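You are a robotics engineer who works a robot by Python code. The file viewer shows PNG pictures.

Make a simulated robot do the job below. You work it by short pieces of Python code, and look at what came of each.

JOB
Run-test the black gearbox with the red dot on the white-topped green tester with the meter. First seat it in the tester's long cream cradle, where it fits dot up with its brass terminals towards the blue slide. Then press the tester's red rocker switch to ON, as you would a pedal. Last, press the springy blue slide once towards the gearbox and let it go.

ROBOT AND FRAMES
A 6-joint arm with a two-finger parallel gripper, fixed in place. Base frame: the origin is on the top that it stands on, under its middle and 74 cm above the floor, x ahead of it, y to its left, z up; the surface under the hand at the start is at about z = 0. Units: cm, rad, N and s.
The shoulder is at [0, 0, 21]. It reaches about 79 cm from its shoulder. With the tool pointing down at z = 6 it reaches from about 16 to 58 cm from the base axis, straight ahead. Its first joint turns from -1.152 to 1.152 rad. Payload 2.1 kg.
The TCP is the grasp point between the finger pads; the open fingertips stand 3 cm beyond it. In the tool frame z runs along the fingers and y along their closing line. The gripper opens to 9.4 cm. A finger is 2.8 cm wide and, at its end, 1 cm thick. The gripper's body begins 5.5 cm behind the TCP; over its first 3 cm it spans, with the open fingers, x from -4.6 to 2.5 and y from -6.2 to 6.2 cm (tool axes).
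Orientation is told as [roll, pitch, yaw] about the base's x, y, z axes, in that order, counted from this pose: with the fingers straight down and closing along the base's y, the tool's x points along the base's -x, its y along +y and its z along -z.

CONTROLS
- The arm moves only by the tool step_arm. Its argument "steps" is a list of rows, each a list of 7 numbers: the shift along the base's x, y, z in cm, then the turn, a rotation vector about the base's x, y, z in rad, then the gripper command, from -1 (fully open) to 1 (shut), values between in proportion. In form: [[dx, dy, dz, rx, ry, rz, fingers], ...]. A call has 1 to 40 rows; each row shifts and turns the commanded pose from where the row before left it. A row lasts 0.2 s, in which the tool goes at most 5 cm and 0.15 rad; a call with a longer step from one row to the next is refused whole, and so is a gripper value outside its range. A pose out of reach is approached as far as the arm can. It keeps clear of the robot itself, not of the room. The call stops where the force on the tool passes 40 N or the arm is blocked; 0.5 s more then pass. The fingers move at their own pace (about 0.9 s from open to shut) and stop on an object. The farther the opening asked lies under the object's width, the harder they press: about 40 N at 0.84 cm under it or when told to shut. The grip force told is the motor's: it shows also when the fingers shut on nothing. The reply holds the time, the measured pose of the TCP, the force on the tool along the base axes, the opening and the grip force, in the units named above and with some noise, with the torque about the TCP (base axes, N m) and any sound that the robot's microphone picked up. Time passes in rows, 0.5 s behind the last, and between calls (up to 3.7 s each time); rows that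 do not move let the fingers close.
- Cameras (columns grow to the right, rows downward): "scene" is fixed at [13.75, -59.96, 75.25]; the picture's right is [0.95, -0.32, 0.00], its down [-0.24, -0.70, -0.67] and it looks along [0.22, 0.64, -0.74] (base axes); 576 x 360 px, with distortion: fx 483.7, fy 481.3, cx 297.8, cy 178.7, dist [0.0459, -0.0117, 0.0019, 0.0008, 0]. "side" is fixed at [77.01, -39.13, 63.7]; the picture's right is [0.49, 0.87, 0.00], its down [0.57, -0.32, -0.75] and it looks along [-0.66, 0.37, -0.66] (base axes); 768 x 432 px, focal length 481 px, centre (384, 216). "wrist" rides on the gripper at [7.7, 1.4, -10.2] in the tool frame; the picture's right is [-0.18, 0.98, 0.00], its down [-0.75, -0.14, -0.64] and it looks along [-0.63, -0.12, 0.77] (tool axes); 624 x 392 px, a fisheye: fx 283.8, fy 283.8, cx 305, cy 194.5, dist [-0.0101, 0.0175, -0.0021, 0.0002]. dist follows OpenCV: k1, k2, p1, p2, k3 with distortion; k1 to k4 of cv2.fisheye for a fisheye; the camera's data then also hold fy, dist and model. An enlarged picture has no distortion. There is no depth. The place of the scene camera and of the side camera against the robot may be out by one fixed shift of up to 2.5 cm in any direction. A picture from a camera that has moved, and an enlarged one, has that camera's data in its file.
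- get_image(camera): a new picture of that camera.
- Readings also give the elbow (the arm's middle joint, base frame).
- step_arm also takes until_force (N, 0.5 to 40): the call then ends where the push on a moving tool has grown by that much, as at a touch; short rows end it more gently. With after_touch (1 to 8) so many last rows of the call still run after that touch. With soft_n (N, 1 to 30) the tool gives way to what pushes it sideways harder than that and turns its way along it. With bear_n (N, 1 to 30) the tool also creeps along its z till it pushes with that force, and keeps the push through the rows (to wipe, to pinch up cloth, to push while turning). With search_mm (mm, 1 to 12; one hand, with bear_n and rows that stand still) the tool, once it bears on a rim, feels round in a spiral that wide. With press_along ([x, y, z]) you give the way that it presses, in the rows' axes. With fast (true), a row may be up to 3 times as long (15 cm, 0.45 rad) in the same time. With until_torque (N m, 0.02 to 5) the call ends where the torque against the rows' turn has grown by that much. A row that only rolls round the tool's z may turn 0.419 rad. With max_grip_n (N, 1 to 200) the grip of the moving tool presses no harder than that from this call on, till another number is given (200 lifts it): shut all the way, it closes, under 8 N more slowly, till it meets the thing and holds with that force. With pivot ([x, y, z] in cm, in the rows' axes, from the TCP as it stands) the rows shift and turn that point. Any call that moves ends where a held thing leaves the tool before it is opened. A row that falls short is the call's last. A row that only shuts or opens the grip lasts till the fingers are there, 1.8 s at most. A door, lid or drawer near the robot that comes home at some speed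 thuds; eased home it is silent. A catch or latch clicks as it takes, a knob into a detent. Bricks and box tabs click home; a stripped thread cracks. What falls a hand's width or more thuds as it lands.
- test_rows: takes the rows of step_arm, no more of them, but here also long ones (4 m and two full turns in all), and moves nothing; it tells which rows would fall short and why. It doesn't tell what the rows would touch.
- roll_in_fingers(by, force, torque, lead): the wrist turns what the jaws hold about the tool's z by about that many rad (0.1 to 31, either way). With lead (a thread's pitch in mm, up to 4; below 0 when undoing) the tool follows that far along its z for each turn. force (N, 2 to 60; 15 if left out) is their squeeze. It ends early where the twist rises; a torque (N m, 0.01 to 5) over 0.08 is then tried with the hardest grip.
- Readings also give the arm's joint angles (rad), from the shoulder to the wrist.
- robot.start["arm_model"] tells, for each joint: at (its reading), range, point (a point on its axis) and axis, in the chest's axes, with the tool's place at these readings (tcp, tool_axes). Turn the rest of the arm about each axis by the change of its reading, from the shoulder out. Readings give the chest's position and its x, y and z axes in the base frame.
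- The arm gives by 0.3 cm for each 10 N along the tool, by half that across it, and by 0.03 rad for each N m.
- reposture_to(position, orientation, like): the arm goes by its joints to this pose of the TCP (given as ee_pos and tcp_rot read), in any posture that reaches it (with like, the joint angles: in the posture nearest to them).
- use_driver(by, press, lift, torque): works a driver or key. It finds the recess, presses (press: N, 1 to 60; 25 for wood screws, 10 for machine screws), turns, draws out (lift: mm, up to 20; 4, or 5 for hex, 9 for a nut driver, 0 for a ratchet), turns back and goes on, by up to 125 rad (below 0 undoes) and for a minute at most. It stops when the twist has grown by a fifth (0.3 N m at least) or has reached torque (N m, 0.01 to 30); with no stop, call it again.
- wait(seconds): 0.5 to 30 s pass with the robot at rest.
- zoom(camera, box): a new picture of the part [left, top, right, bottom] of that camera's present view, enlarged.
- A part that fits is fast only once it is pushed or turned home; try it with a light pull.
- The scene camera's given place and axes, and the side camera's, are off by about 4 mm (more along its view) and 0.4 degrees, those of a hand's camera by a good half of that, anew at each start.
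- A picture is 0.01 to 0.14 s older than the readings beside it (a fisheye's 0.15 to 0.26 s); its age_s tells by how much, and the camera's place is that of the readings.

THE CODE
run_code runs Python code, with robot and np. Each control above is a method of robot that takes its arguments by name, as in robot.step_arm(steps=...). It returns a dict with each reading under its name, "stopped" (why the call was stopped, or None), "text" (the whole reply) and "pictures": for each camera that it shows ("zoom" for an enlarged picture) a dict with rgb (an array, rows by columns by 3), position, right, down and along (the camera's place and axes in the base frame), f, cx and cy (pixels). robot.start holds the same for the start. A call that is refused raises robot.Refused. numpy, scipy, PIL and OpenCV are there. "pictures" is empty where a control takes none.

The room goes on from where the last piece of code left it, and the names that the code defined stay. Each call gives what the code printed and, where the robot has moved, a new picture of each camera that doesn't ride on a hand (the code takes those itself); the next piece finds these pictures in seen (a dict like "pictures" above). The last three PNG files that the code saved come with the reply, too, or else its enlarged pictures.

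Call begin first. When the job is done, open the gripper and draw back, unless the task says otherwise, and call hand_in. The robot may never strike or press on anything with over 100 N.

Request:
begin()

```text
The code runs in /workdir/runs/start0.
time: 0.0
ee_pos: [33.42, -12.69, 32.25]
tcp_rot: [0.0, -0.002, 0.0]
contact_force: [0.2, -0.4, 0.3]
wrist_torque: [0.01, 0.03, 0.04]
gripper_width: 9.39
finger_force: 0.2
joint angles: [0.363, 0.059, 0.0, 1.332, -0.002, 1.569, -0.363]
elbow: [1.63, -0.53, 46.01]
chest position: [0.05, -0.03, 20.99]
chest axes: [[1.0, 0.0, 0.0], [0.0, 1.0, 0.0], [0.0, 0.0, 1.0]]
at 0 s; pictures: scene, side
```

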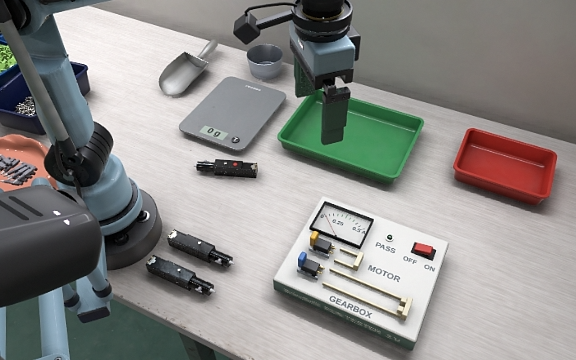

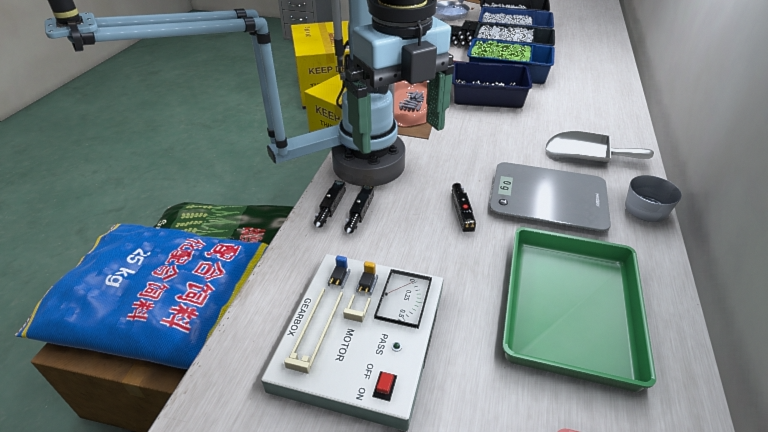

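```python
from PIL import Image
import cv2
print(robot.start.keys())
print(robot.start['arm_model'])
for k,v in robot.start['pictures'].items():
    print(k,{a:b for a,b in v.items() if a!='rgb'})
def save(p,name): Image.fromarray(p['rgb']).save(name)
def zm(cam,box,name):
    r=robot.zoom(camera=cam,box=box); p=r['pictures']['zoom']; save(p,name); print(name,p['rgb'].shape,{a:b for a,b in p.items() if a!='rgb'}); return p
z1=zm('scene',[180,135,276,195],'a.png')
z2=zm('side',[420,175,510,240],'b.png')
z3=zm('side',[250,245,460,430],'c.png')
```

```text
dict_keys(['stopped', 'text', 'time', 'ee_pos', 'tcp_rot', 'contact_force', 'wrist_torque', 'gripper_width', 'finger_force', 'joint angles', 'elbow', 'chest position', 'chest axes', 'pictures', 'arm_model'])
{'at': [0.36303, 0.05899, 0.0, 1.33081, -0.00087, 1.56905, -0.3625], 'range': [[-1.11701, 1.11701], [-0.90757, 1.46608], [0.0, 0.0], [0.48869, 2.9147], [-2.86234, 2.86234], [-2.00713, 2.00713], [-3.00197, 3.00197]], 'point': [[0.0, 0.0, -11.0], [0.0, 0.0, 0.0], [0.41, -0.16, 7.49], [1.38, -0.52, 24.96], [24.08, -9.15, 30.9], [33.43, -12.7, 30.9], [33.44, -12.71, 24.8]], 'axis': [[0.0, 0.0, -1.0], [0.0, 0.0, 0.0], [0.0, 0.0, 0.0], [0.0, 0.0, 0.0], [0.9348, -0.3552, 0.0], [0.3552, 0.9348, -0.0009], [0.0013, -0.0015, -1.0]], 'slides': [False, False, False, False, False, False, False], 'tcp': [33.45, -12.73, 11.3], 'tool_axes': [[-1.0, 0.0006, -0.0013], [0.0006, 1.0, -0.0015], [0.0013, -0.0015, -1.0]]}
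scene {'position': array([ 13.75, -59.96,  75.25]), 'right': array([ 0.9461, -0.3239,  0.    ]), 'down': array([-0.2401, -0.7013, -0.6712]), 'along': array([ 0.2174,  0.635 , -0.7413]), 'f': 483.7, 'cx': 297.8, 'cy': 178.7, 'fy': 481.3, 'dist': array([ 0.0459, -0.0117,  0.0019,  0.0008,  0.    ]), 'model': 'radial', 'age_s': 0.024}
wrist {'position': array([ 25.79, -11.14,  42.64]), 'right': array([ 1.847e-01,  9.828e-01, -3.000e-04]), 'down': array([ 0.753 , -0.1413,  0.6427]), 'along': array([ 0.6316, -0.119 , -0.7661]), 'f': 283.8, 'cx': 305.0, 'cy': 194.5, 'fy': 283.8, 'dist': array([-0.0101,  0.0175, -0.0021,  0.0002]), 'model': 'fisheye', 'age_s': 0.187}
side {'position': array([ 77.01, -39.13,  63.7 ]), 'right': array([0.491 , 0.8712, 0.    ]), 'down': array([ 0.574 , -0.3235, -0.7523]), 'along': array([-0.6553,  0.3694, -0.6589]), 'f': 480.9, 'cx': 384.0, 'cy': 216.0, 'age_s': 0.041}
a.png (358, 576, 3) {'position': array([ 13.75, -59.96,  75.25]), 'right': array([ 0.9461, -0.3239,  0.    ]), 'down': array([-0.2401, -0.7013, -0.6712]), 'along': array([ 0.2174,  0.635 , -0.7413]), 'f': 2877.8, 'cx': 702.5, 'cy': 261.0, 'age_s': 0.024}
b.png (432, 768, 3) {'position': array([ 77.01, -39.13,  63.7 ]), 'right': array([0.491 , 0.8712, 0.    ]), 'down': array([ 0.574 , -0.3235, -0.7523]), 'along': array([-0.6553,  0.3694, -0.6589]), 'f': 3195.8, 'cx': -154.3, 'cy': 272.5, 'age_s': 0.041}
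c.png (432, 768, 3) {'position': array([ 77.01, -39.13,  63.7 ]), 'right': array([0.491 , 0.8712, 0.    ]), 'down': array([ 0.574 , -0.3235, -0.7523]), 'along': array([-0.6553,  0.3694, -0.6589]), 'f': 1122.9, 'cx': 451.7, 'cy': -67.7, 'age_s': 0.041}
at 0 s; pictures: a.png, b.png, c.png
```

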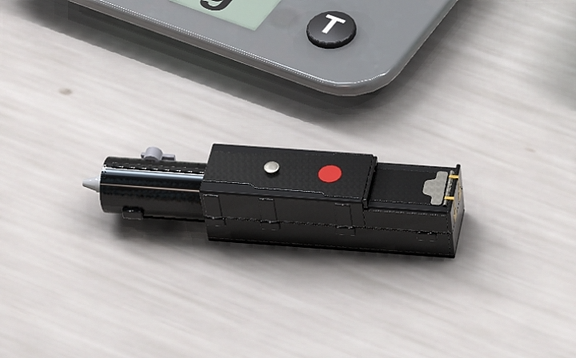

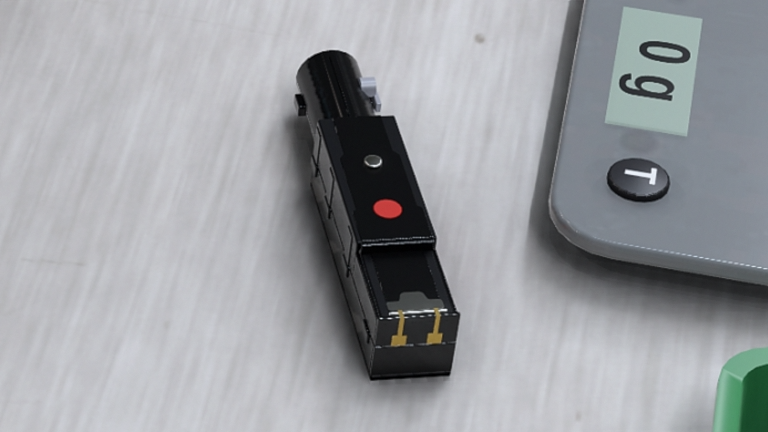

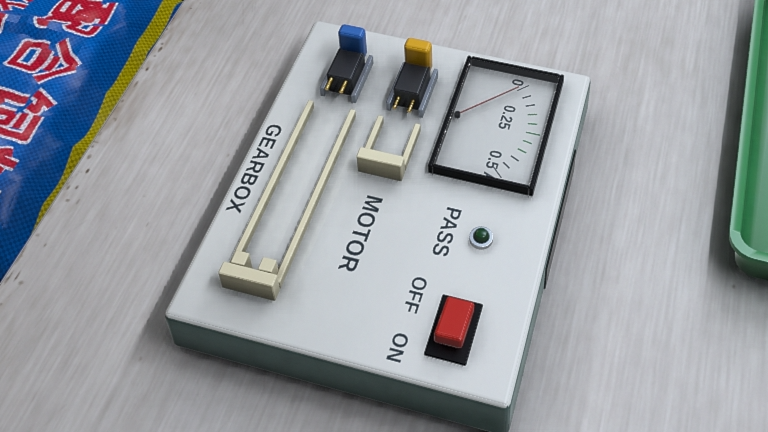

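```python
z4=zm('scene',[285,240,425,330],'a.png')
z5=zm('side',[270,250,400,380],'b.png')
w=robot.get_image(camera='wrist')['pictures']['wrist']; save(w,'c.png')
```

```text
a.png (358, 576, 3) {'position': array([ 13.75, -59.96,  75.25]), 'right': array([ 0.9461, -0.3239,  0.    ]), 'down': array([-0.2401, -0.7013, -0.6712]), 'along': array([ 0.2174,  0.635 , -0.7413]), 'f': 1928.1, 'cx': 60.9, 'cy': -244.1, 'age_s': 0.024}
b.png (432, 768, 3) {'position': array([ 77.01, -39.13,  63.7 ]), 'right': array([0.491 , 0.8712, 0.    ]), 'down': array([ 0.574 , -0.3235, -0.7523]), 'along': array([-0.6553,  0.3694, -0.6589]), 'f': 1597.9, 'cx': 546.8, 'cy': -113.0, 'age_s': 0.041}
at 0 s; pictures: a.png, b.png, c.png
```

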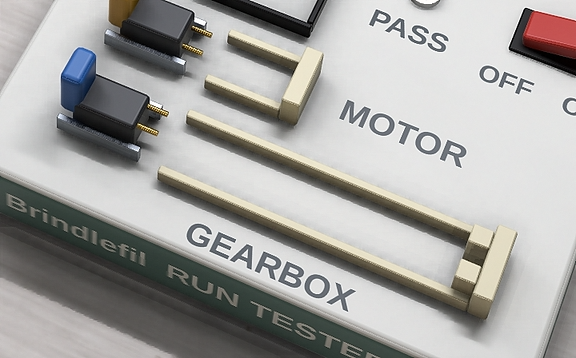

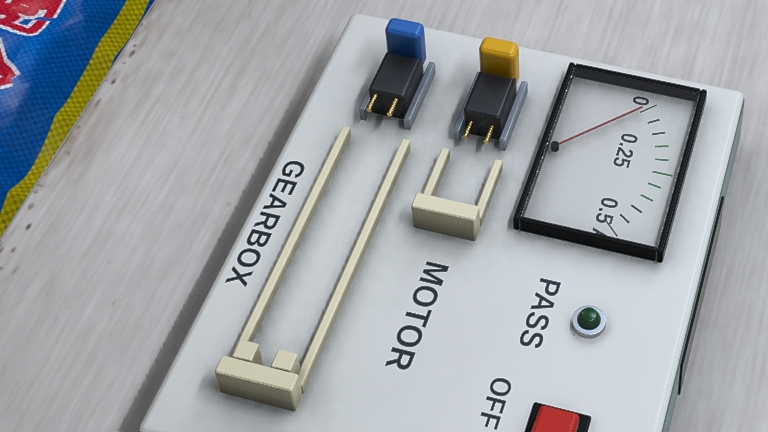

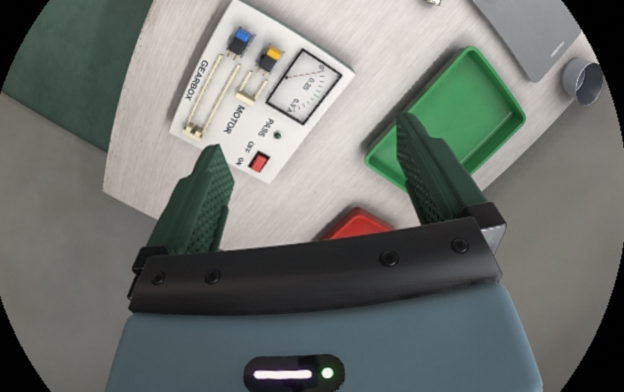

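```python
def ray(p,u,v):
    f=p['f']; fy=p.get('fy',f)
    m=p.get('model')
    K=np.array([[f,0,p['cx']],[0,fy,p['cy']],[0,0,1.]])
    if m=='fisheye':
        x,y=cv2.fisheye.undistortPoints(np.array([[[u,v]]],float),K,np.array(p['dist'],float))[0,0]
    elif m=='radial':
        x,y=cv2.undistortPoints(np.array([[[u,v]]],float),K,np.array(p['dist'],float))[0,0]
    else: x,y=(u-p['cx'])/f,(v-p['cy'])/fy
    d=x*np.array(p['right'])+y*np.array(p['down'])+np.array(p['along'])
    return np.array(p['position'],float),d/np.linalg.norm(d)
def tri(*obs):
    A=np.zeros((3,3));b=np.zeros(3);rs=[]
    for p,u,v in obs:
        o,d=ray(p,u,v);M=np.eye(3)-np.outer(d,d);A+=M;b+=M@o;rs.append((o,M))
    X=np.linalg.solve(A,b)
    return X,[round(float(np.linalg.norm(M@(X-o))),2) for o,M in rs]
def onz(p,u,v,z):
    o,d=ray(p,u,v);return o+d*(z-o[2])/d[2]
def proj(p,X):
    d=np.array(X,float)-np.array(p['position']);c=np.array([d@p['right'],d@p['down'],d@p['along']])
    f=p['f']; fy=p.get('fy',f)
    K=np.array([[f,0,p['cx']],[0,fy,p['cy']],[0,0,1.]])
    m=p.get('model')
    if m=='fisheye':
        return cv2.fisheye.projectPoints(c.reshape(1,1,3),np.zeros(3),np.zeros(3),K,np.array(p['dist'],float))[0][0,0]
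    if m=='radial':
        return cv2.projectPoints(c.reshape(1,1,3),np.zeros(3),np.zeros(3),K,np.array(p['dist'],float))[0][0,0]
    return np.array([p['cx']+f*c[0]/c[2],p['cy']+fy*c[1]/c[2]])
np.set_printoptions(precision=2,suppress=True)
for n,a,b in [('dot',(329,173),(387,208)),('screw',(271,168),(373,160)),('botnear',(455,258),(371,379)),('topnear',(446,208),(377,317)),('topfar',(459,165),(459,313)),('bodytopnear',(202,187),(319,120)),('bodytopfar',(213,144),(394,116)),('stepnear',(364,201),(359,246)),('stepfar',(374,156),(436,241))]:
    print(n,*tri((z1,*a),(z2,*b)))
for n,a,b in [('railnear_tip',(162,169),(346,128)),('railfar_tip',(191,113),(406,141)),('stop_near_out',(490,304),(216,373)),('stop_far_out',(517,231),(296,392)),('pin_near',(157,132),(370,110)),('pin_far',(166,113),(389,114)),('bluetop',(78,63),(405,26)),('blk_near',(467,269),(247,350)),('blk_far',(480,236),(286,360))]:
    print(n,*tri((z4,*a),(z5,*b)))
```

```text
dot [23.71  8.56  4.79] [0.17, 0.17]
screw [21.89  9.37  4.9 ] [0.21, 0.21]
botnear [27.19  5.75  2.2 ] [0.19, 0.19]
topnear [27.09  5.8   4.55] [0.09, 0.09]
topfar [28.07  7.81  4.47] [0.19, 0.19]
bodytopnear [19.48  9.24  4.83] [0.15, 0.15]
bodytopfar [20.29 11.36  4.66] [0.2, 0.2]
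stepnear [24.53  7.    4.65] [0.15, 0.15]
stepfar [25.4   9.04  4.59] [0.18, 0.18]
railnear_tip [ 30.46 -23.6    6.61] [0.08, 0.08]
railfar_tip [ 32.52 -21.53   6.6 ] [0.09, 0.09]
stop_near_out [ 39.99 -33.4    7.24] [0.04, 0.04]
stop_far_out [ 42.38 -30.99   7.29] [0.07, 0.07]
pin_near [ 30.67 -22.41   7.43] [0.06, 0.06]
pin_far [ 31.33 -21.73   7.45] [0.04, 0.04]
bluetop [ 28.33 -19.4    9.3 ] [0.09, 0.09]
blk_near [ 39.74 -31.94   7.46] [0.01, 0.01]
blk_far [ 40.89 -30.77   7.36] [0.04, 0.04]
at 0 s; pictures: none, as the robot has not moved
```

```python
from scipy.spatial.transform import Rotation as Rot
S={'r':robot.start,'g':-1.0}
def Rof(rpy): return Rot.from_euler('xyz',rpy)
def brief(r):
    print('t',r['time'],'pos',np.array(r['ee_pos']),'rot',np.round(r['tcp_rot'],3).tolist(),'F',r['contact_force'],'T',r['wrist_torque'],'w',r['gripper_width'],'ff',r['finger_force'],'stop',r['stopped'])
    print('   joints',r['joint angles'])
    for l in r['text'].split('\n'):
        if not any(l.startswith(k) for k in ('time','ee_pos','tcp_rot','contact_force','wrist_torque','gripper_width','finger_force','joint angles','elbow','chest')): print('   >',l)
def step(rows,**kw):
    r=robot.step_arm(steps=[[float(x) for x in row] for row in rows],**kw); S['r']=r; S['g']=rows[-1][6]; brief(r); return r
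def rows_to(pos=None,rpy=None,g=None,v=3.0,wv=0.12,dyaw=None):
    r=S['r']; p0=np.array(r['ee_pos'],float)
    dp=np.zeros(3) if pos is None else np.array(pos,float)-p0
    if dyaw is not None: rv=np.array([0,0,dyaw])
    else: rv=np.zeros(3) if rpy is None else (Rof(rpy)*Rof(r['tcp_rot']).inv()).as_rotvec()
    n=int(max(1,np.ceil(np.linalg.norm(dp)/v),np.ceil(np.linalg.norm(rv)/wv)))
    g=S['g'] if g is None else g
    return [list(dp/n)+list(rv/n)+[g] for i in range(n)]
def go(pos=None,rpy=None,g=None,v=3.0,wv=0.12,dyaw=None,hold=2,**kw):
    rows=rows_to(pos,rpy,g,v,wv,dyaw); rows+= [[0]*6+[rows[-1][6]]]*hold
    return step(rows,**kw)
def wimg(name=None):
    p=robot.get_image(camera='wrist')['pictures']['wrist']
    if name: save(p,name)
    return p
r=go([35,-27,18],[0,0,-0.8])
robot.wait(seconds=0.5)
w1=wimg('a.png'); print({a:b for a,b in w1.items() if a!='rgb'})
```

```text
t 1.9 pos [ 34.95 -27.03  17.87] rot [0.001, 0.006, -0.802] F [-0.1, -0.4, 0.2] T [0.01, 0.0, -0.02] w 9.39 ff 0.1 stop None
   joints [0.66, 0.417, 0.0, 1.829, 0.003, 1.576, 0.143]
   > mean force: [0.09, -0.49, -0.71]
   > joints allow a turn about the tool's z of: [2.793, -3.142]
{'position': array([ 30.65, -20.35,  28.26]), 'right': array([0.83, 0.55, 0.  ]), 'down': array([ 0.42, -0.64,  0.64]), 'along': array([ 0.35, -0.53, -0.77]), 'f': 283.8, 'cx': 305.0, 'cy': 194.5, 'fy': 283.8, 'dist': array([-0.01,  0.02, -0.  ,  0.  ]), 'model': 'fisheye', 'age_s': 0.183}
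at 2 s; pictures: scene, side, a.png
```

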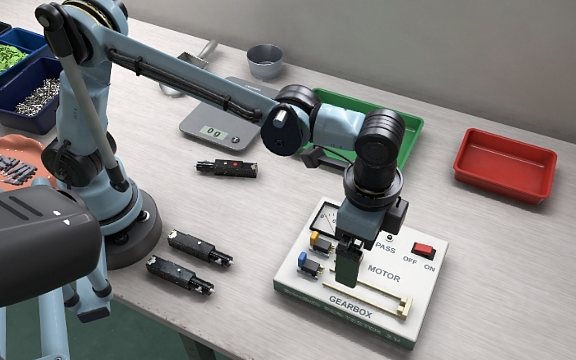

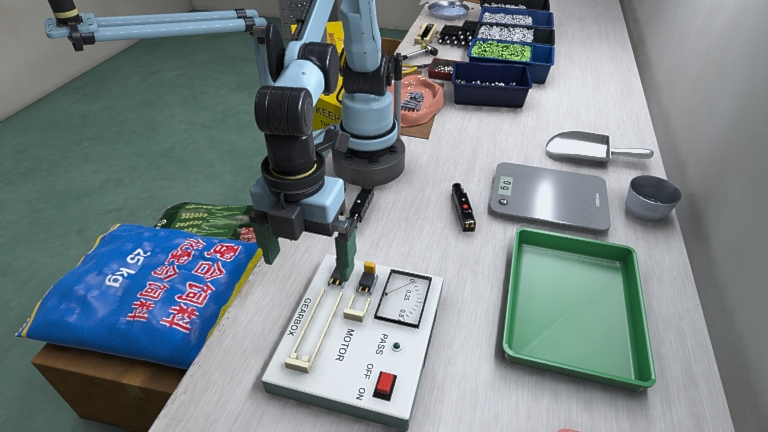

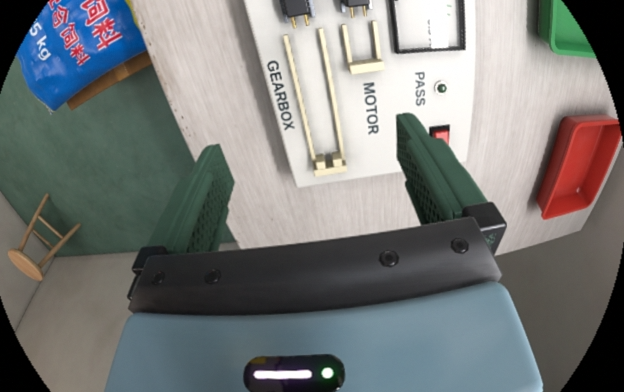

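```python
np.set_printoptions(precision=3,suppress=True)
wa=zm('wrist',[230,0,470,190],'a.png')
r=go([29,-21,18],[0,0,-0.8]); robot.wait(seconds=0.5)
w2=wimg('c.png')
wb=zm('wrist',[215,50,455,230],'b.png')
```

```text
a.png (624, 624, 3) {'position': array([ 30.65, -20.35,  28.26]), 'right': array([0.834, 0.552, 0.001]), 'down': array([ 0.424, -0.641,  0.639]), 'along': array([ 0.354, -0.533, -0.769]), 'f': 549.8, 'cx': 178.7, 'cy': 578.6, 'age_s': 0.183}
t 3.6 pos [ 29.19 -20.97  18.22] rot [-0.006, -0.003, -0.799] F [0.6, -0.6, -0.1] T [0.03, 0.0, -0.01] w 9.39 ff 0.1 stop None
   joints [0.621, 0.086, 0.0, 1.901, -0.007, 1.569, 0.178]
   > mean force: [-0.36, 0.37, -0.34]
   > joints allow a turn about the tool's z of: [2.793, -3.142]
b.png (624, 624, 3) {'position': array([ 24.66, -14.13,  28.39]), 'right': array([ 0.833,  0.554, -0.006]), 'down': array([ 0.427, -0.635,  0.643]), 'along': array([ 0.353, -0.538, -0.765]), 'f': 616.4, 'cx': 223.1, 'cy': 461.9, 'age_s': 0.211}
at 4 s; pictures: scene, side, a.png, c.png, b.png
```

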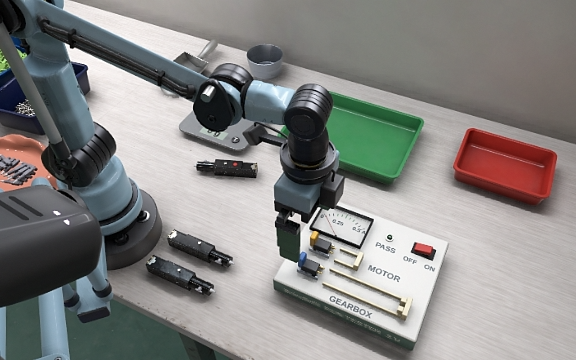

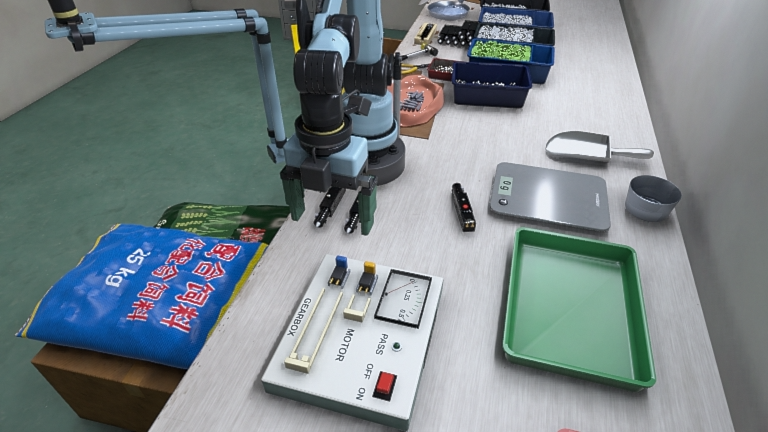

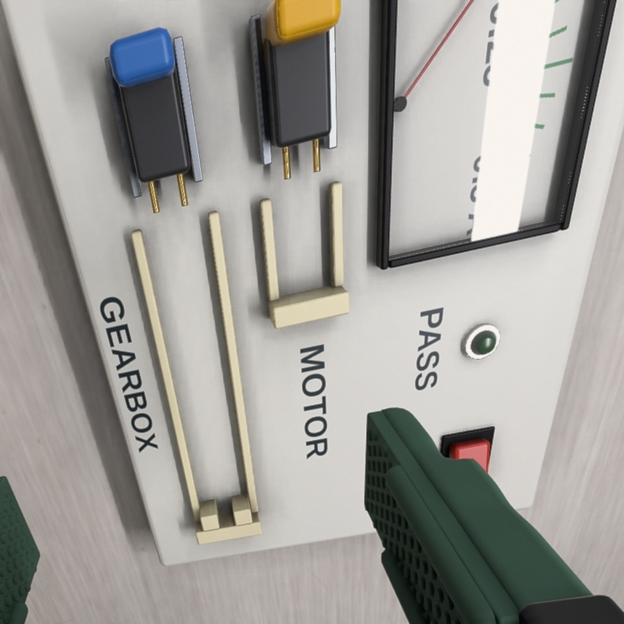

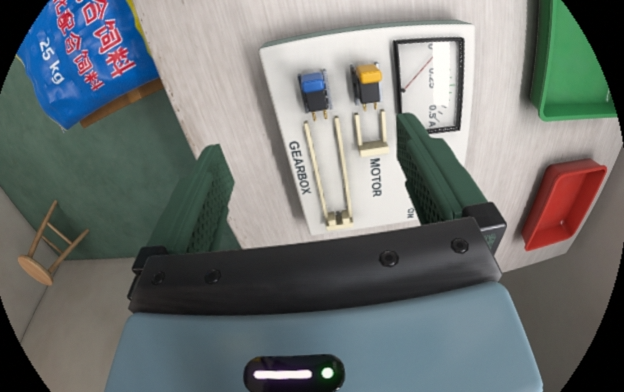

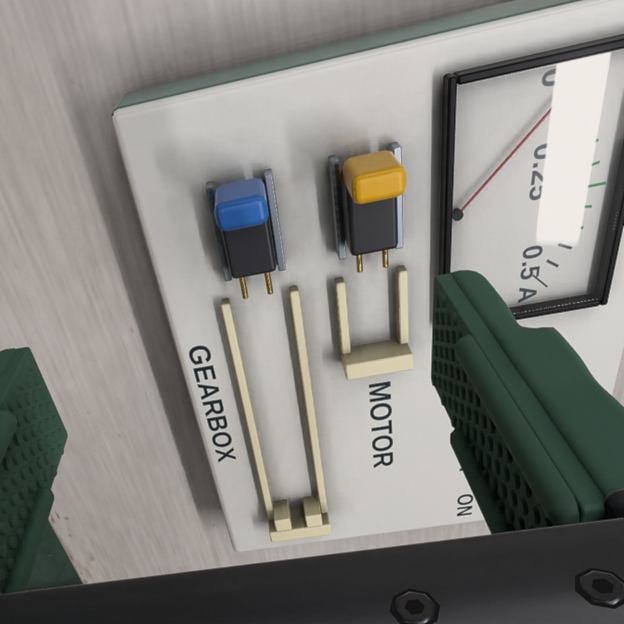

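```python
pts={'railnear_tip':((137,232),(225,302),(162,169),(346,128)),'railfar_tip':((214,213),(294,290),(191,113),(406,141)),
'stop_near_out':((198,544),(272,540),(490,304),(216,373)),'stop_far_out':((261,534),(331,533),(517,231),(296,392)),
'pin_near':((156,211),(246,297),(157,132),(370,110)),'pin_far':((185,205),(271,293),(166,113),(389,114)),'bluetop':((143,56),(243,212),(78,63),(405,26)),
'blk_near':((210,521),(283,524),(467,269),(247,350)),'blk_far':((242,517),(313,520),(480,236),(286,360))}
for n,(a,b,c,d) in pts.items():
    X,e=tri((wa,*a),(wb,*b)); Y,e2=tri((z4,*c),(z5,*d)); print(n,X,e,Y,Y-X)
```

```text
railnear_tip [ 31.119 -23.922   3.803] [0.02, 0.02] [ 30.457 -23.602   6.614] [-0.661  0.32   2.812]
railfar_tip [ 33.188 -21.81    3.943] [0.02, 0.02] [ 32.518 -21.533   6.605] [-0.669  0.277  2.662]
stop_near_out [ 41.129 -34.211   4.521] [0.03, 0.03] [ 39.988 -33.399   7.244] [-1.14   0.812  2.724]
stop_far_out [ 43.459 -31.818   4.615] [0.01, 0.01] [ 42.377 -30.99    7.29 ] [-1.082  0.829  2.675]
pin_near [ 31.355 -22.803   5.037] [0.01, 0.01] [ 30.673 -22.408   7.43 ] [-0.682  0.395  2.392]
pin_far [ 32.104 -22.101   5.024] [0.0, 0.0] [ 31.33  -21.735   7.454] [-0.774  0.366  2.43 ]
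bluetop [ 29.029 -19.705   6.639] [0.0, 0.0] [ 28.325 -19.395   9.299] [-0.703  0.31   2.659]
blk_near [ 40.601 -32.473   4.941] [0.01, 0.01] [ 39.745 -31.94    7.462] [-0.856  0.533  2.521]
blk_far [ 41.915 -31.488   4.72 ] [0.0, 0.0] [ 40.891 -30.772   7.364] [-1.025  0.716  2.644]
at 4 s; pictures: none, as the robot has not moved
```

```python
r=go([37.5,-25.5,15],[0,0,0.77]); robot.wait(seconds=0.5)
w3=wimg('c.png')
wc=zm('wrist',[190,0,460,230],'a.png')
r=go([35,-29,15],dyaw=-3.14); robot.wait(seconds=0.5)
w4=wimg()
wd=zm('wrist',[170,0,440,230],'b.png')
```

```text
t 7.4 pos [ 37.32 -25.48  14.94] rot [0.006, -0.004, 0.772] F [-0.3, 0.6, -0.7] T [-0.01, -0.02, 0.02] w 9.39 ff 0.0 stop None
   joints [0.6, 0.49, 0.0, 1.92, 0.005, 1.576, -1.372]
   > mean force: [0.32, -0.04, -0.44]
   > joints allow a turn about the tool's z of: [4.363, -1.571]
a.png (624, 624, 3) {'position': array([ 30.85, -29.63,  25.16]), 'right': array([-0.552,  0.834,  0.006]), 'down': array([0.64 , 0.418, 0.644]), 'along': array([ 0.535,  0.36 , -0.765]), 'f': 493.0, 'cx': 256.0, 'cy': 508.0, 'age_s': 0.181}
t 13.8 pos [ 35.   -29.    14.87] rot [0.002, -0.006, -2.37] F [-0.3, -0.1, -0.3] T [0.01, -0.02, 0.0] w 9.39 ff 0.1 stop None
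   joints [0.689, 0.494, 0.0, 1.918, -0.005, 1.569, 1.681]
   > mean force: [0.1, 0.08, -0.09]
   > joints allow a turn about the tool's z of: [1.222, -4.538]
b.png (624, 624, 3) {'position': array([ 41.42, -24.44,  25.2 ]), 'right': array([ 0.556, -0.831,  0.003]), 'down': array([-0.636, -0.423,  0.646]), 'along': array([-0.535, -0.361, -0.764]), 'f': 496.9, 'cx': 311.8, 'cy': 502.7, 'age_s': 0.186}
at 14 s; pictures: scene, side, c.png, a.png, b.png
```

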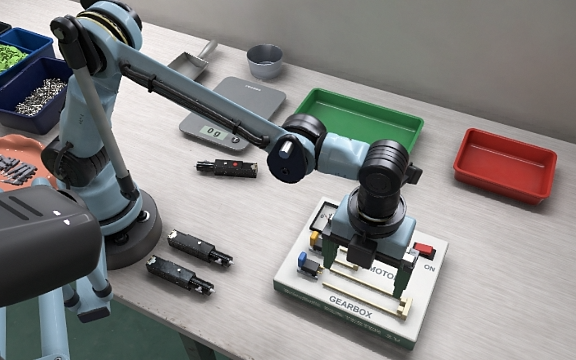

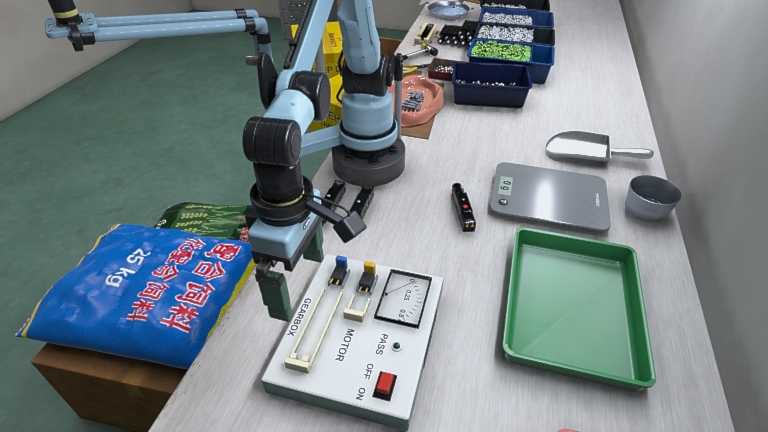

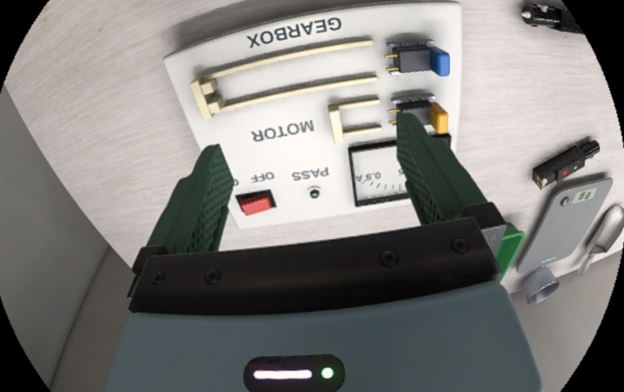

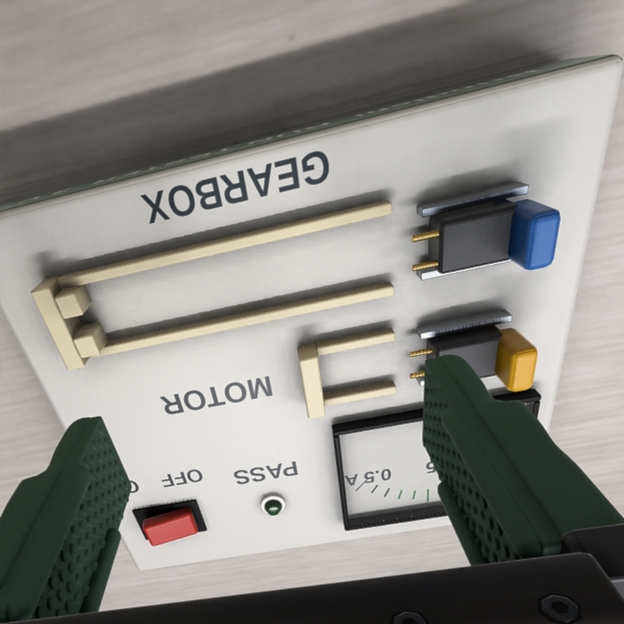

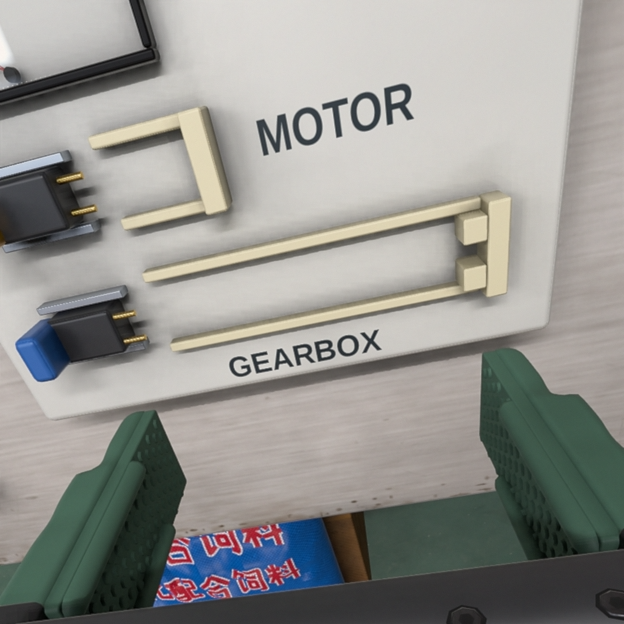

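```python
obs={'railnear_tip':[(wa,137,232),(wb,225,302),(wc,391,211),(wd,172,347)],
'railfar_tip':[(wa,214,213),(wb,294,290),(wc,393,291),(wd,144,277)],
'stop_near_out':[(wa,198,544),(wb,272,540),(wc,32,293),(wd,506,293)],
'stop_far_out':[(wa,261,534),(wb,331,533),(wc,68,370),(wd,511,196)],
'pin_near':[(wa,156,211),(wb,246,297),(wc,413,238),(wd,147,339)],
'pin_far':[(wa,185,205),(wb,271,293),(wc,413,268),(wd,134,314)],
'bluetop':[(wa,143,56),(wb,243,212),(wc,543,238),(wd,33,359)],
'blk_near':[(wa,210,521),(wb,283,524),(wc,68,307),(wd,474,279)],
'blk_far':[(wa,242,517),(wb,313,520),(wc,86,348),(wd,475,230)]}
for n,o in obs.items(): print(n,*tri(*o))
uv=proj(w4,[41.5,-32.2,4.8]);print(uv)
we=zm('wrist',[uv[0]-45,uv[1]-45,uv[0]+45,uv[1]+45],'a.png')
uv=proj(w4,[31,-21.8,4.8]);print(uv)
wf=zm('wrist',[uv[0]-50,uv[1]-50,uv[0]+50,uv[1]+50],'b.png')
zs=zm('side',[355,355,415,415],'c.png')
```

```text
railnear_tip [ 30.942 -23.857   4.544] [0.19, 0.2, 0.27, 0.47]
railfar_tip [ 32.963 -21.822   4.532] [0.19, 0.18, 0.26, 0.43]
stop_near_out [ 40.499 -33.606   5.558] [0.14, 0.23, 0.25, 0.42]
stop_far_out [ 42.79  -31.376   5.518] [0.15, 0.2, 0.25, 0.38]
pin_near [ 31.177 -22.857   5.493] [0.18, 0.23, 0.27, 0.49]
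pin_far [ 31.89  -22.129   5.558] [0.19, 0.21, 0.24, 0.42]
bluetop [ 28.858 -19.775   7.107] [0.21, 0.21, 0.25, 0.33]
blk_near [ 40.212 -32.23    5.558] [0.15, 0.19, 0.19, 0.42]
blk_far [ 41.371 -31.096   5.565] [0.13, 0.18, 0.22, 0.38]
[393.268  58.051]
a.png (624, 624, 3) {'position': array([ 41.42, -24.44,  25.2 ]), 'right': array([ 0.556, -0.831,  0.003]), 'down': array([-0.636, -0.423,  0.646]), 'along': array([-0.535, -0.361, -0.764]), 'f': 1295.7, 'cx': -181.2, 'cy': 1060.0, 'age_s': 0.186}
[201.792  96.244]
b.png (624, 624, 3) {'position': array([ 41.42, -24.44,  25.2 ]), 'right': array([ 0.556, -0.831,  0.003]), 'down': array([-0.636, -0.423,  0.646]), 'along': array([-0.535, -0.361, -0.764]), 'f': 1300.6, 'cx': 873.2, 'cy': 847.8, 'age_s': 0.186}
c.png (432, 768, 3) {'position': array([ 77.01, -39.13,  63.7 ]), 'right': array([0.491, 0.871, 0.   ]), 'down': array([ 0.574, -0.324, -0.752]), 'along': array([-0.655,  0.369, -0.659]), 'f': 3462.2, 'cx': 376.8, 'cy': -1000.8, 'age_s': 0.04}
at 14 s; pictures: a.png, b.png, c.png
```

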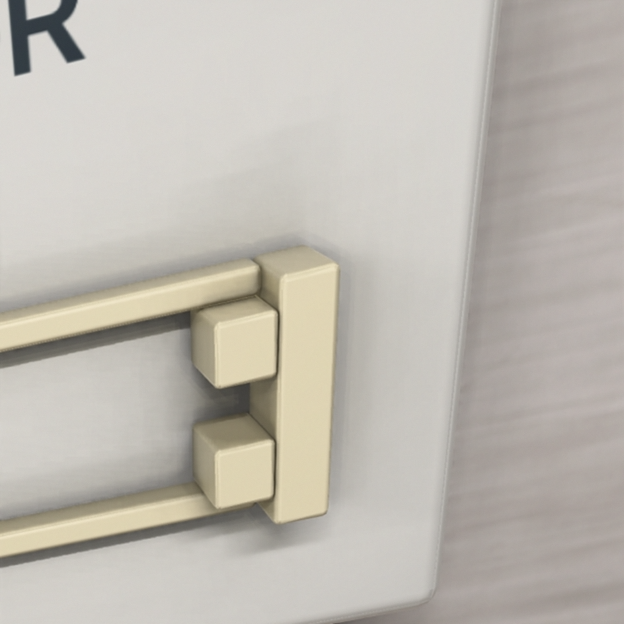

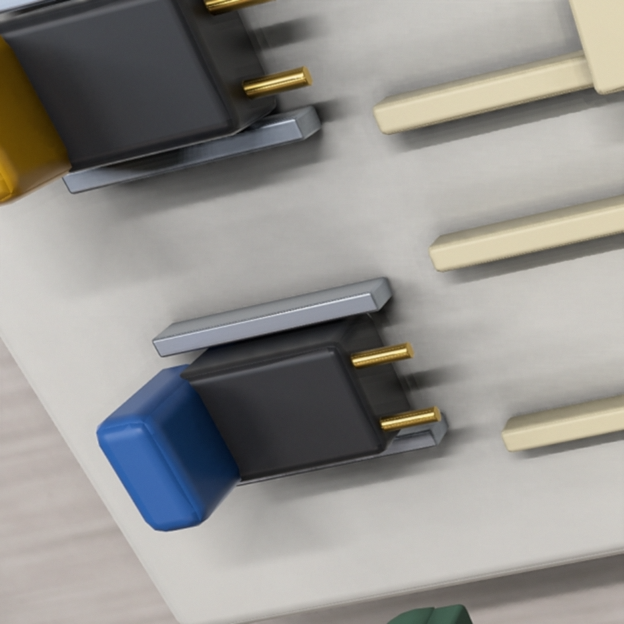

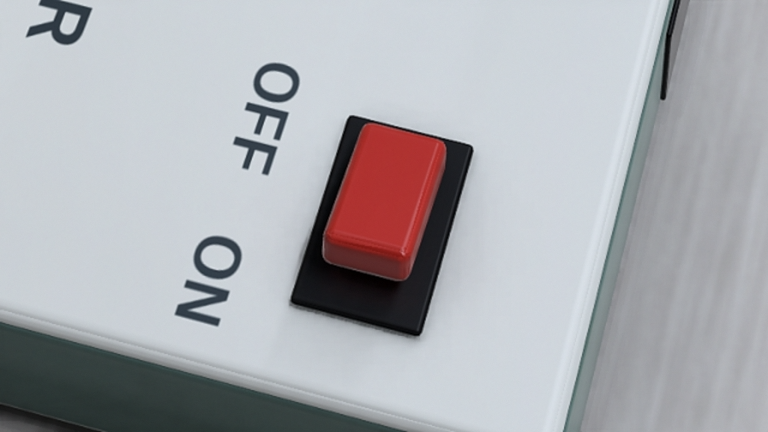

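```python
r=go([35,-27,22],hold=0)
r=go([30,-5,22],dyaw=0.38,hold=0)
r=go([23.3,7.3,13],[0,0,-1.99]); robot.wait(seconds=0.5)
def wz(X,h,name,p=None):
    p=p or wimg()
    uv=proj(p,X)
    b=[max(0,uv[0]-h),max(0,uv[1]-h),min(624,uv[0]+h),min(392,uv[1]+h)]
    r=robot.zoom(camera='wrist',box=[float(x) for x in b]); q=r['pictures']['zoom']; save(q,name); return q
G=[23.0,8.8,1.5]
g1=wz(G,110,'a.png')
r=go([22,9.3,13],[0,0,-0.42]); robot.wait(seconds=0.5)
g2=wz(G,110,'b.png')
r=go([24,10.5,13],[0,0,1.15]); robot.wait(seconds=0.5)
g3=wz(G,110,'c.png')
```

```text
t 15.3 pos [ 35.05 -26.9   22.09] rot [0.002, -0.006, -2.367] F [-0.6, 0.2, -0.9] T [-0.01, -0.01, 0.03] w 9.39 ff 0.1 stop None
   joints [0.653, 0.377, 0.0, 1.674, -0.005, 1.569, 1.714]
   > joints allow a turn about the tool's z of: [1.222, -4.712]
t 17.4 pos [30.01 -4.98 21.8 ] rot [0.004, -0.005, -1.987] F [0.0, 0.5, 0.5] T [-0.01, -0.01, 0.03] w 9.39 ff 0.1 stop None
   joints [0.162, -0.173, 0.0, 1.742, -0.005, 1.569, 1.827]
   > joints allow a turn about the tool's z of: [1.047, -4.712]
t 19.4 pos [23.15  7.07 13.13] rot [0.003, 0.003, -1.989] F [-0.3, -0.7, 0.3] T [-0.01, 0.01, -0.03] w 9.39 ff 0.0 stop None
   joints [-0.302, -0.318, 0.0, 2.073, -0.002, 1.567, 2.292]
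   > mean force: [-0.15, 0.88, 0.07]
   > joints allow a turn about the tool's z of: [0.698, -5.236]
t 23.1 pos [22.09  9.62 12.9 ] rot [-0.003, -0.005, -0.419] F [-0.2, 0.4, 0.2] T [0.01, -0.01, 0.02] w 9.39 ff 0.0 stop None
   joints [-0.414, -0.316, 0.0, 2.08, -0.005, 1.573, 0.833]
   > mean force: [-0.42, 0.3, 0.39]
   > joints allow a turn about the tool's z of: [2.094, -3.84]
t 26.9 pos [24.15 10.31 13.15] rot [-0.006, 0.005, 1.151] F [-0.1, -0.3, -0.1] T [-0.01, 0.01, 0.01] w 9.39 ff 0.1 stop None
   joints [-0.412, -0.218, 0.0, 2.101, -0.007, 1.571, -0.738]
   > mean force: [-0.48, 0.1, 0.05]
   > joints allow a turn about the tool's z of: [3.665, -2.269]
at 27 s; pictures: scene, side, a.png, b.png, c.png
```

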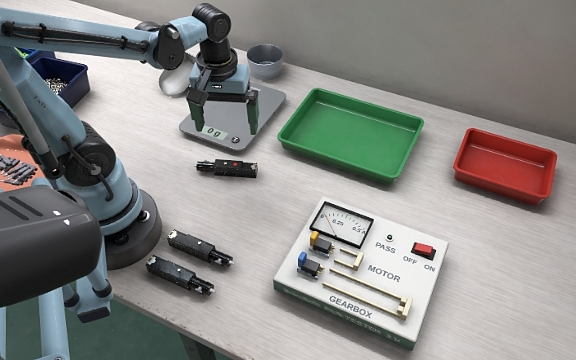

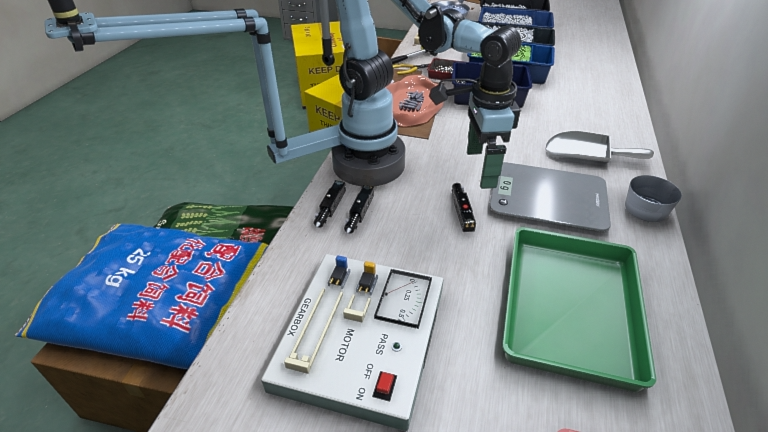

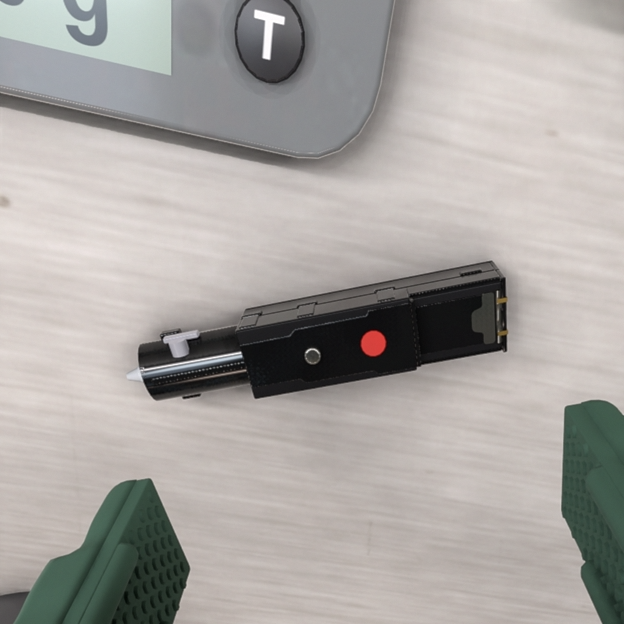

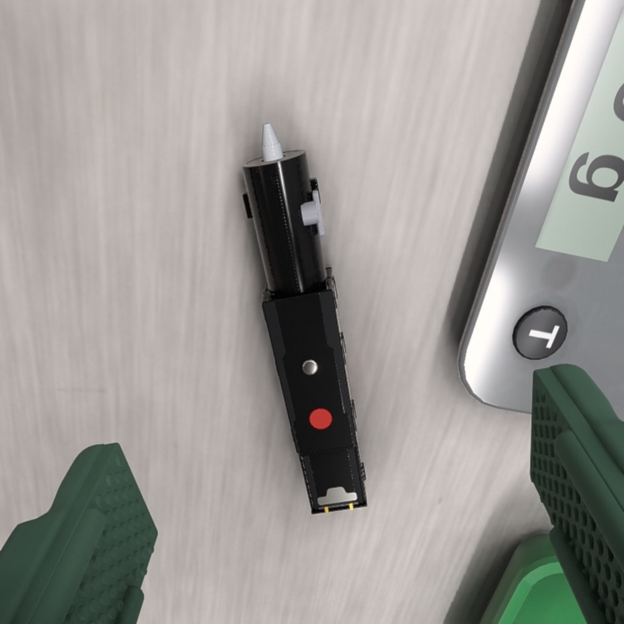

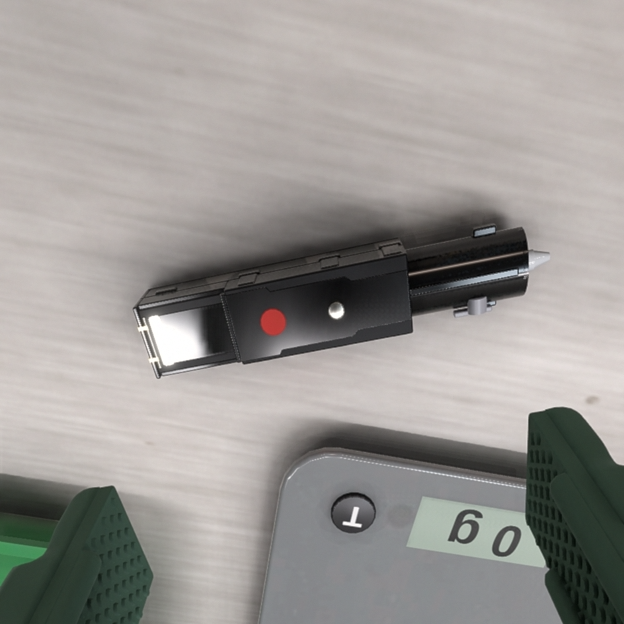

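```python
r=go([24.5,8.2,13],[0,0,2.72]); robot.wait(seconds=0.5)
g4=wz(G,110,'a.png')
def reddot(p):
    a=p['rgb'].astype(int); m=((a[...,0]>130)&(a[...,0]-a[...,1]>70)&(a[...,0]-a[...,2]>70)).astype(np.uint8)
    n,l,st,c=cv2.connectedComponentsWithStats(m); i=1+np.argmax(st[1:,4]); return c[i]
for p in (g1,g2,g3,g4,z1,z2): print(reddot(p))
print(tri(*[(p,*reddot(p)) for p in (g1,g2,g3,g4)]))
```

```text
t 30.7 pos [24.39  8.3  13.05] rot [0.001, 0.002, 2.716] F [-0.3, 0.1, -0.3] T [0.0, 0.03, 0.0] w 9.39 ff 0.1 stop None
   joints [-0.328, -0.232, 0.0, 2.105, -0.003, 1.571, -2.389]
   > mean force: [0.12, -0.43, 0.0]
   > joints allow a turn about the tool's z of: [5.236, -0.524]
[372.964 342.972]
[320.314 418.323]
[272.778 321.752]
[317.931 337.429]
[329.327 173.232]
[387.382 208.344]
(array([24.195,  7.945,  2.936]), [0.21, 0.28, 0.27, 0.3])
at 31 s; pictures: scene, side, a.png
```

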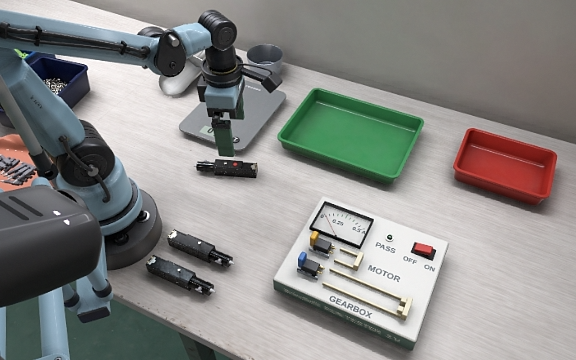

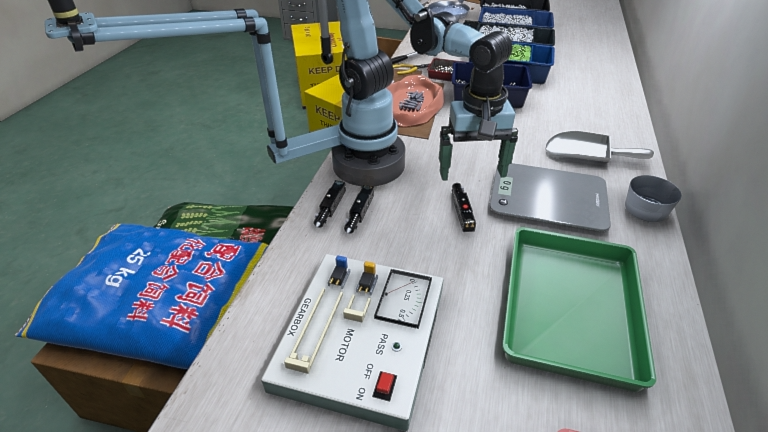

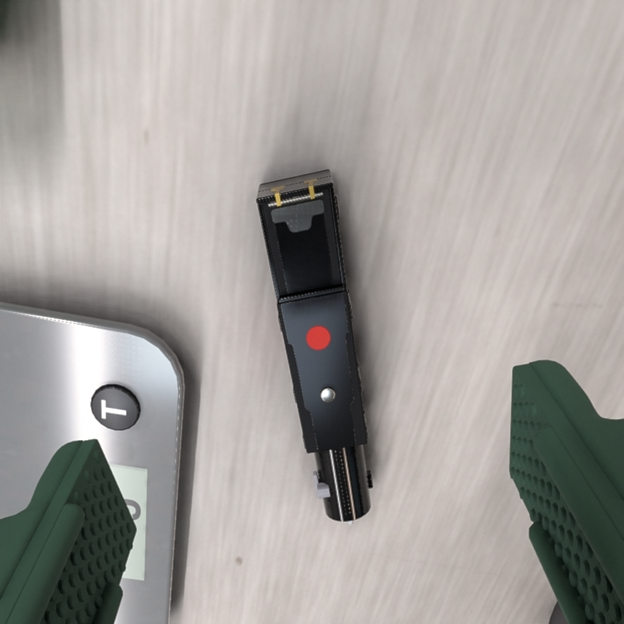

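```python
from scipy.optimize import least_squares
O={}
for n,o in obs.items():
    O[n]=list(o)+[(z4,*pts[n][2]),(z5,*pts[n][3])]
O['dot']=[(p,*reddot(p)) for p in (g1,g2,g3,g4,z1,z2)]
O['screw']=[(g1,312,355),(g2,310,367),(g3,336,310),(g4,328,394),(z1,271,168),(z2,373,160)]
O['nose']=[(g1,127,378),(g2,267,124),(g3,550,255),(z1,83,184)]
O['T']=[(g1,268,34),(g2,540,333),(g3,353,514),(g4,115,408),(z1,331,27),(z2,639,178)]
O['spot']=[(g1,4,201),(g3,592,400),(g4,238,561),(z1,66,91),(z2,480,38)]
O['bn']=[(g1,254,397),(g2,263,302),(g3,406,254),(g4,367,444),(z1,202,187),(z2,319,120)]
O['bf']=[(g1,239,331),(g2,333,291),(g3,413,332),(g4,306,453),(z1,213,144),(z2,394,116)]
O['tn']=[(g1,507,351),(g2,312,514),(g3,134,307),(g4,334,183),(z1,446,208),(z2,377,317)]
O['tf']=[(g1,505,278),(g2,367,506),(g3,158,378),(g4,257,198),(z1,459,165),(z2,459,313)]
O['tbn']=[(g3,147,291),(g4,329,170),(z1,455,258),(z2,371,379)]
O['tbf']=[(g1,492,261),(g4,260,184),(z2,449,375)]
O['barrel_face']=[(g2,273,160),(g3,529,259)]
def kind(p):
    if np.allclose(p['position'],[13.75,-59.96,75.25]): return 'scene'
    if np.allclose(p['position'],[77.01,-39.13,63.7]): return 'side'
    return 'wrist'
CAL={'wrist':np.zeros(6),'scene':np.zeros(6),'side':np.zeros(6),'shift':np.zeros(3)}
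def corr(p,C=None,extra=None):
    C=C or CAL
    k=kind(p); Rm=np.array([p['right'],p['down'],p['along']],float).T; c=C[k]
    pos=np.array(p['position'],float)+Rm@c[:3]; R2=Rm@Rot.from_rotvec(c[3:]).as_matrix()
    if k!='wrist': pos=pos+C['shift']
    if extra is not None:
        E=Rot.from_rotvec(extra[3:]).as_matrix()
        tcp=pos+Rm@np.array([0,1.0,12.8])
        pos=tcp+E@(pos-tcp)+extra[:3]; R2=E@R2
    q=dict(p); q.update(position=pos,right=R2[:,0],down=R2[:,1],along=R2[:,2]); return q
def BA(O):
    names=list(O); views={}
    for o in O.values():
        for p,_,_ in o:
            if kind(p)=='wrist': views.setdefault(tuple(np.round(p['position'],2)),len(views))
    X0=np.array([tri(*O[n])[0] for n in names]); nv=len(views)
    def un(x): return {'wrist':x[:6],'scene':x[6:12],'side':x[12:18],'shift':x[18:21]},x[21:21+6*nv].reshape(-1,6),x[21+6*nv:].reshape(-1,3)
    def res(x):
        C,V,X=un(x); out=[]; cache={}
        for i,n in enumerate(names):
            for p,u,v in O[n]:
                if id(p) not in cache: cache[id(p)]=corr(p,C,V[views[tuple(np.round(p['position'],2))]] if kind(p)=='wrist' else None)
                out+=list((proj(cache[id(p)],X[i])-[u,v])/1.5)
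            if n in('spot',): out.append(X[i][2]/0.1)
        out+=list(C['wrist']/np.array([.25]*3+[.0045]*3))+list(C['scene']/np.array([.4,.4,.6]+[.007]*3))+list(C['side']/np.array([.4,.4,.6]+[.007]*3))+list(C['shift']/2)
        out+=list((V/np.array([.04]*3+[.002]*3)).ravel())
        return np.array(out)
    s=least_squares(res,np.r_[np.zeros(21+6*nv),X0.ravel()],loss='soft_l1',f_scale=2)
    C,V,X=un(s.x); print('cost',s.cost,len(s.fun)); return C,V,dict(zip(names,X))
C,V,P=BA(O); CAL.update(C)
print(C);print(V)
for n in P: print(n,P[n],tri(*[(corr(p),u,v) for p,u,v in O[n]])[1])
```

```text
cost 49.283569540296014 298
{'wrist': array([-0.283, -0.112,  0.042,  0.001, -0.001,  0.001]), 'scene': array([ 0.008, -0.071, -0.104, -0.   ,  0.004,  0.001]), 'side': array([-0.029,  0.126,  0.233, -0.002, -0.001,  0.002]), 'shift': array([ 0.127, -0.249, -2.257])}
[[-0.016 -0.004 -0.    -0.     0.001  0.001]
 [ 0.044 -0.062  0.036 -0.002 -0.002  0.   ]
 [-0.044 -0.009 -0.01  -0.     0.002 -0.001]
 [ 0.021  0.053 -0.02   0.001 -0.001  0.   ]
 [ 0.035 -0.031 -0.025 -0.001 -0.001 -0.001]
 [-0.024  0.007  0.015  0.     0.001  0.001]
 [ 0.002  0.003 -0.007  0.    -0.    -0.001]
 [-0.016  0.039  0.009  0.001 -0.     0.001]]
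railnear_tip [ 30.809 -23.927   4.322] [0.04, 0.18, 0.13, 0.12, 0.09, 0.09]
railfar_tip [ 32.848 -21.883   4.321] [0.03, 0.15, 0.08, 0.08, 0.11, 0.07]
stop_near_out [ 40.391 -33.805   5.194] [0.08, 0.14, 0.13, 0.11, 0.08, 0.02]
stop_far_out [ 42.708 -31.49    5.25 ] [0.08, 0.12, 0.05, 0.09, 0.0, 0.1]
pin_near [ 31.04  -22.883   5.276] [0.02, 0.11, 0.05, 0.18, 0.06, 0.03]
pin_far [ 31.749 -22.175   5.315] [0.05, 0.09, 0.07, 0.1, 0.04, 0.04]
bluetop [ 28.728 -19.801   6.982] [0.07, 0.11, 0.09, 0.02, 0.06, 0.08]
blk_near [ 40.092 -32.365   5.325] [0.04, 0.14, 0.11, 0.11, 0.04, 0.02]
blk_far [ 41.268 -31.222   5.295] [0.04, 0.14, 0.12, 0.07, 0.03, 0.03]
dot [24.205  7.94   2.623] [0.08, 0.02, 0.03, 0.05, 0.01, 0.02]
screw [22.383  8.764  2.727] [0.1, 0.03, 0.03, 0.07, 0.02, 0.04]
nose [16.226 11.545  1.305] [0.12, 0.06, 0.02, 0.07]
T [26.12  15.66   1.938] [0.12, 0.04, 0.04, 0.09, 0.04, 0.01]
spot [16.584 17.587  0.023] [0.06, 0.01, 0.03, 0.02, 0.02]
bn [19.873  8.713  2.546] [0.12, 0.02, 0.03, 0.06, 0.1, 0.04]
bf [20.814 10.725  2.521] [0.03, 0.05, 0.02, 0.02, 0.04, 0.02]
tn [27.587  5.142  2.407] [0.04, 0.02, 0.02, 0.1, 0.11, 0.05]
tf [28.546  7.178  2.347] [0.05, 0.04, 0.03, 0.08, 0.02, 0.02]
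tbn [27.649  5.16   0.076] [0.05, 0.04, 0.04, 0.03]
tbf [28.558  7.172  0.054] [0.04, 0.05, 0.03]
barrel_face [16.936 11.167  1.767] [0.09, 0.09]
at 31 s; pictures: none, as the robot has not moved
```

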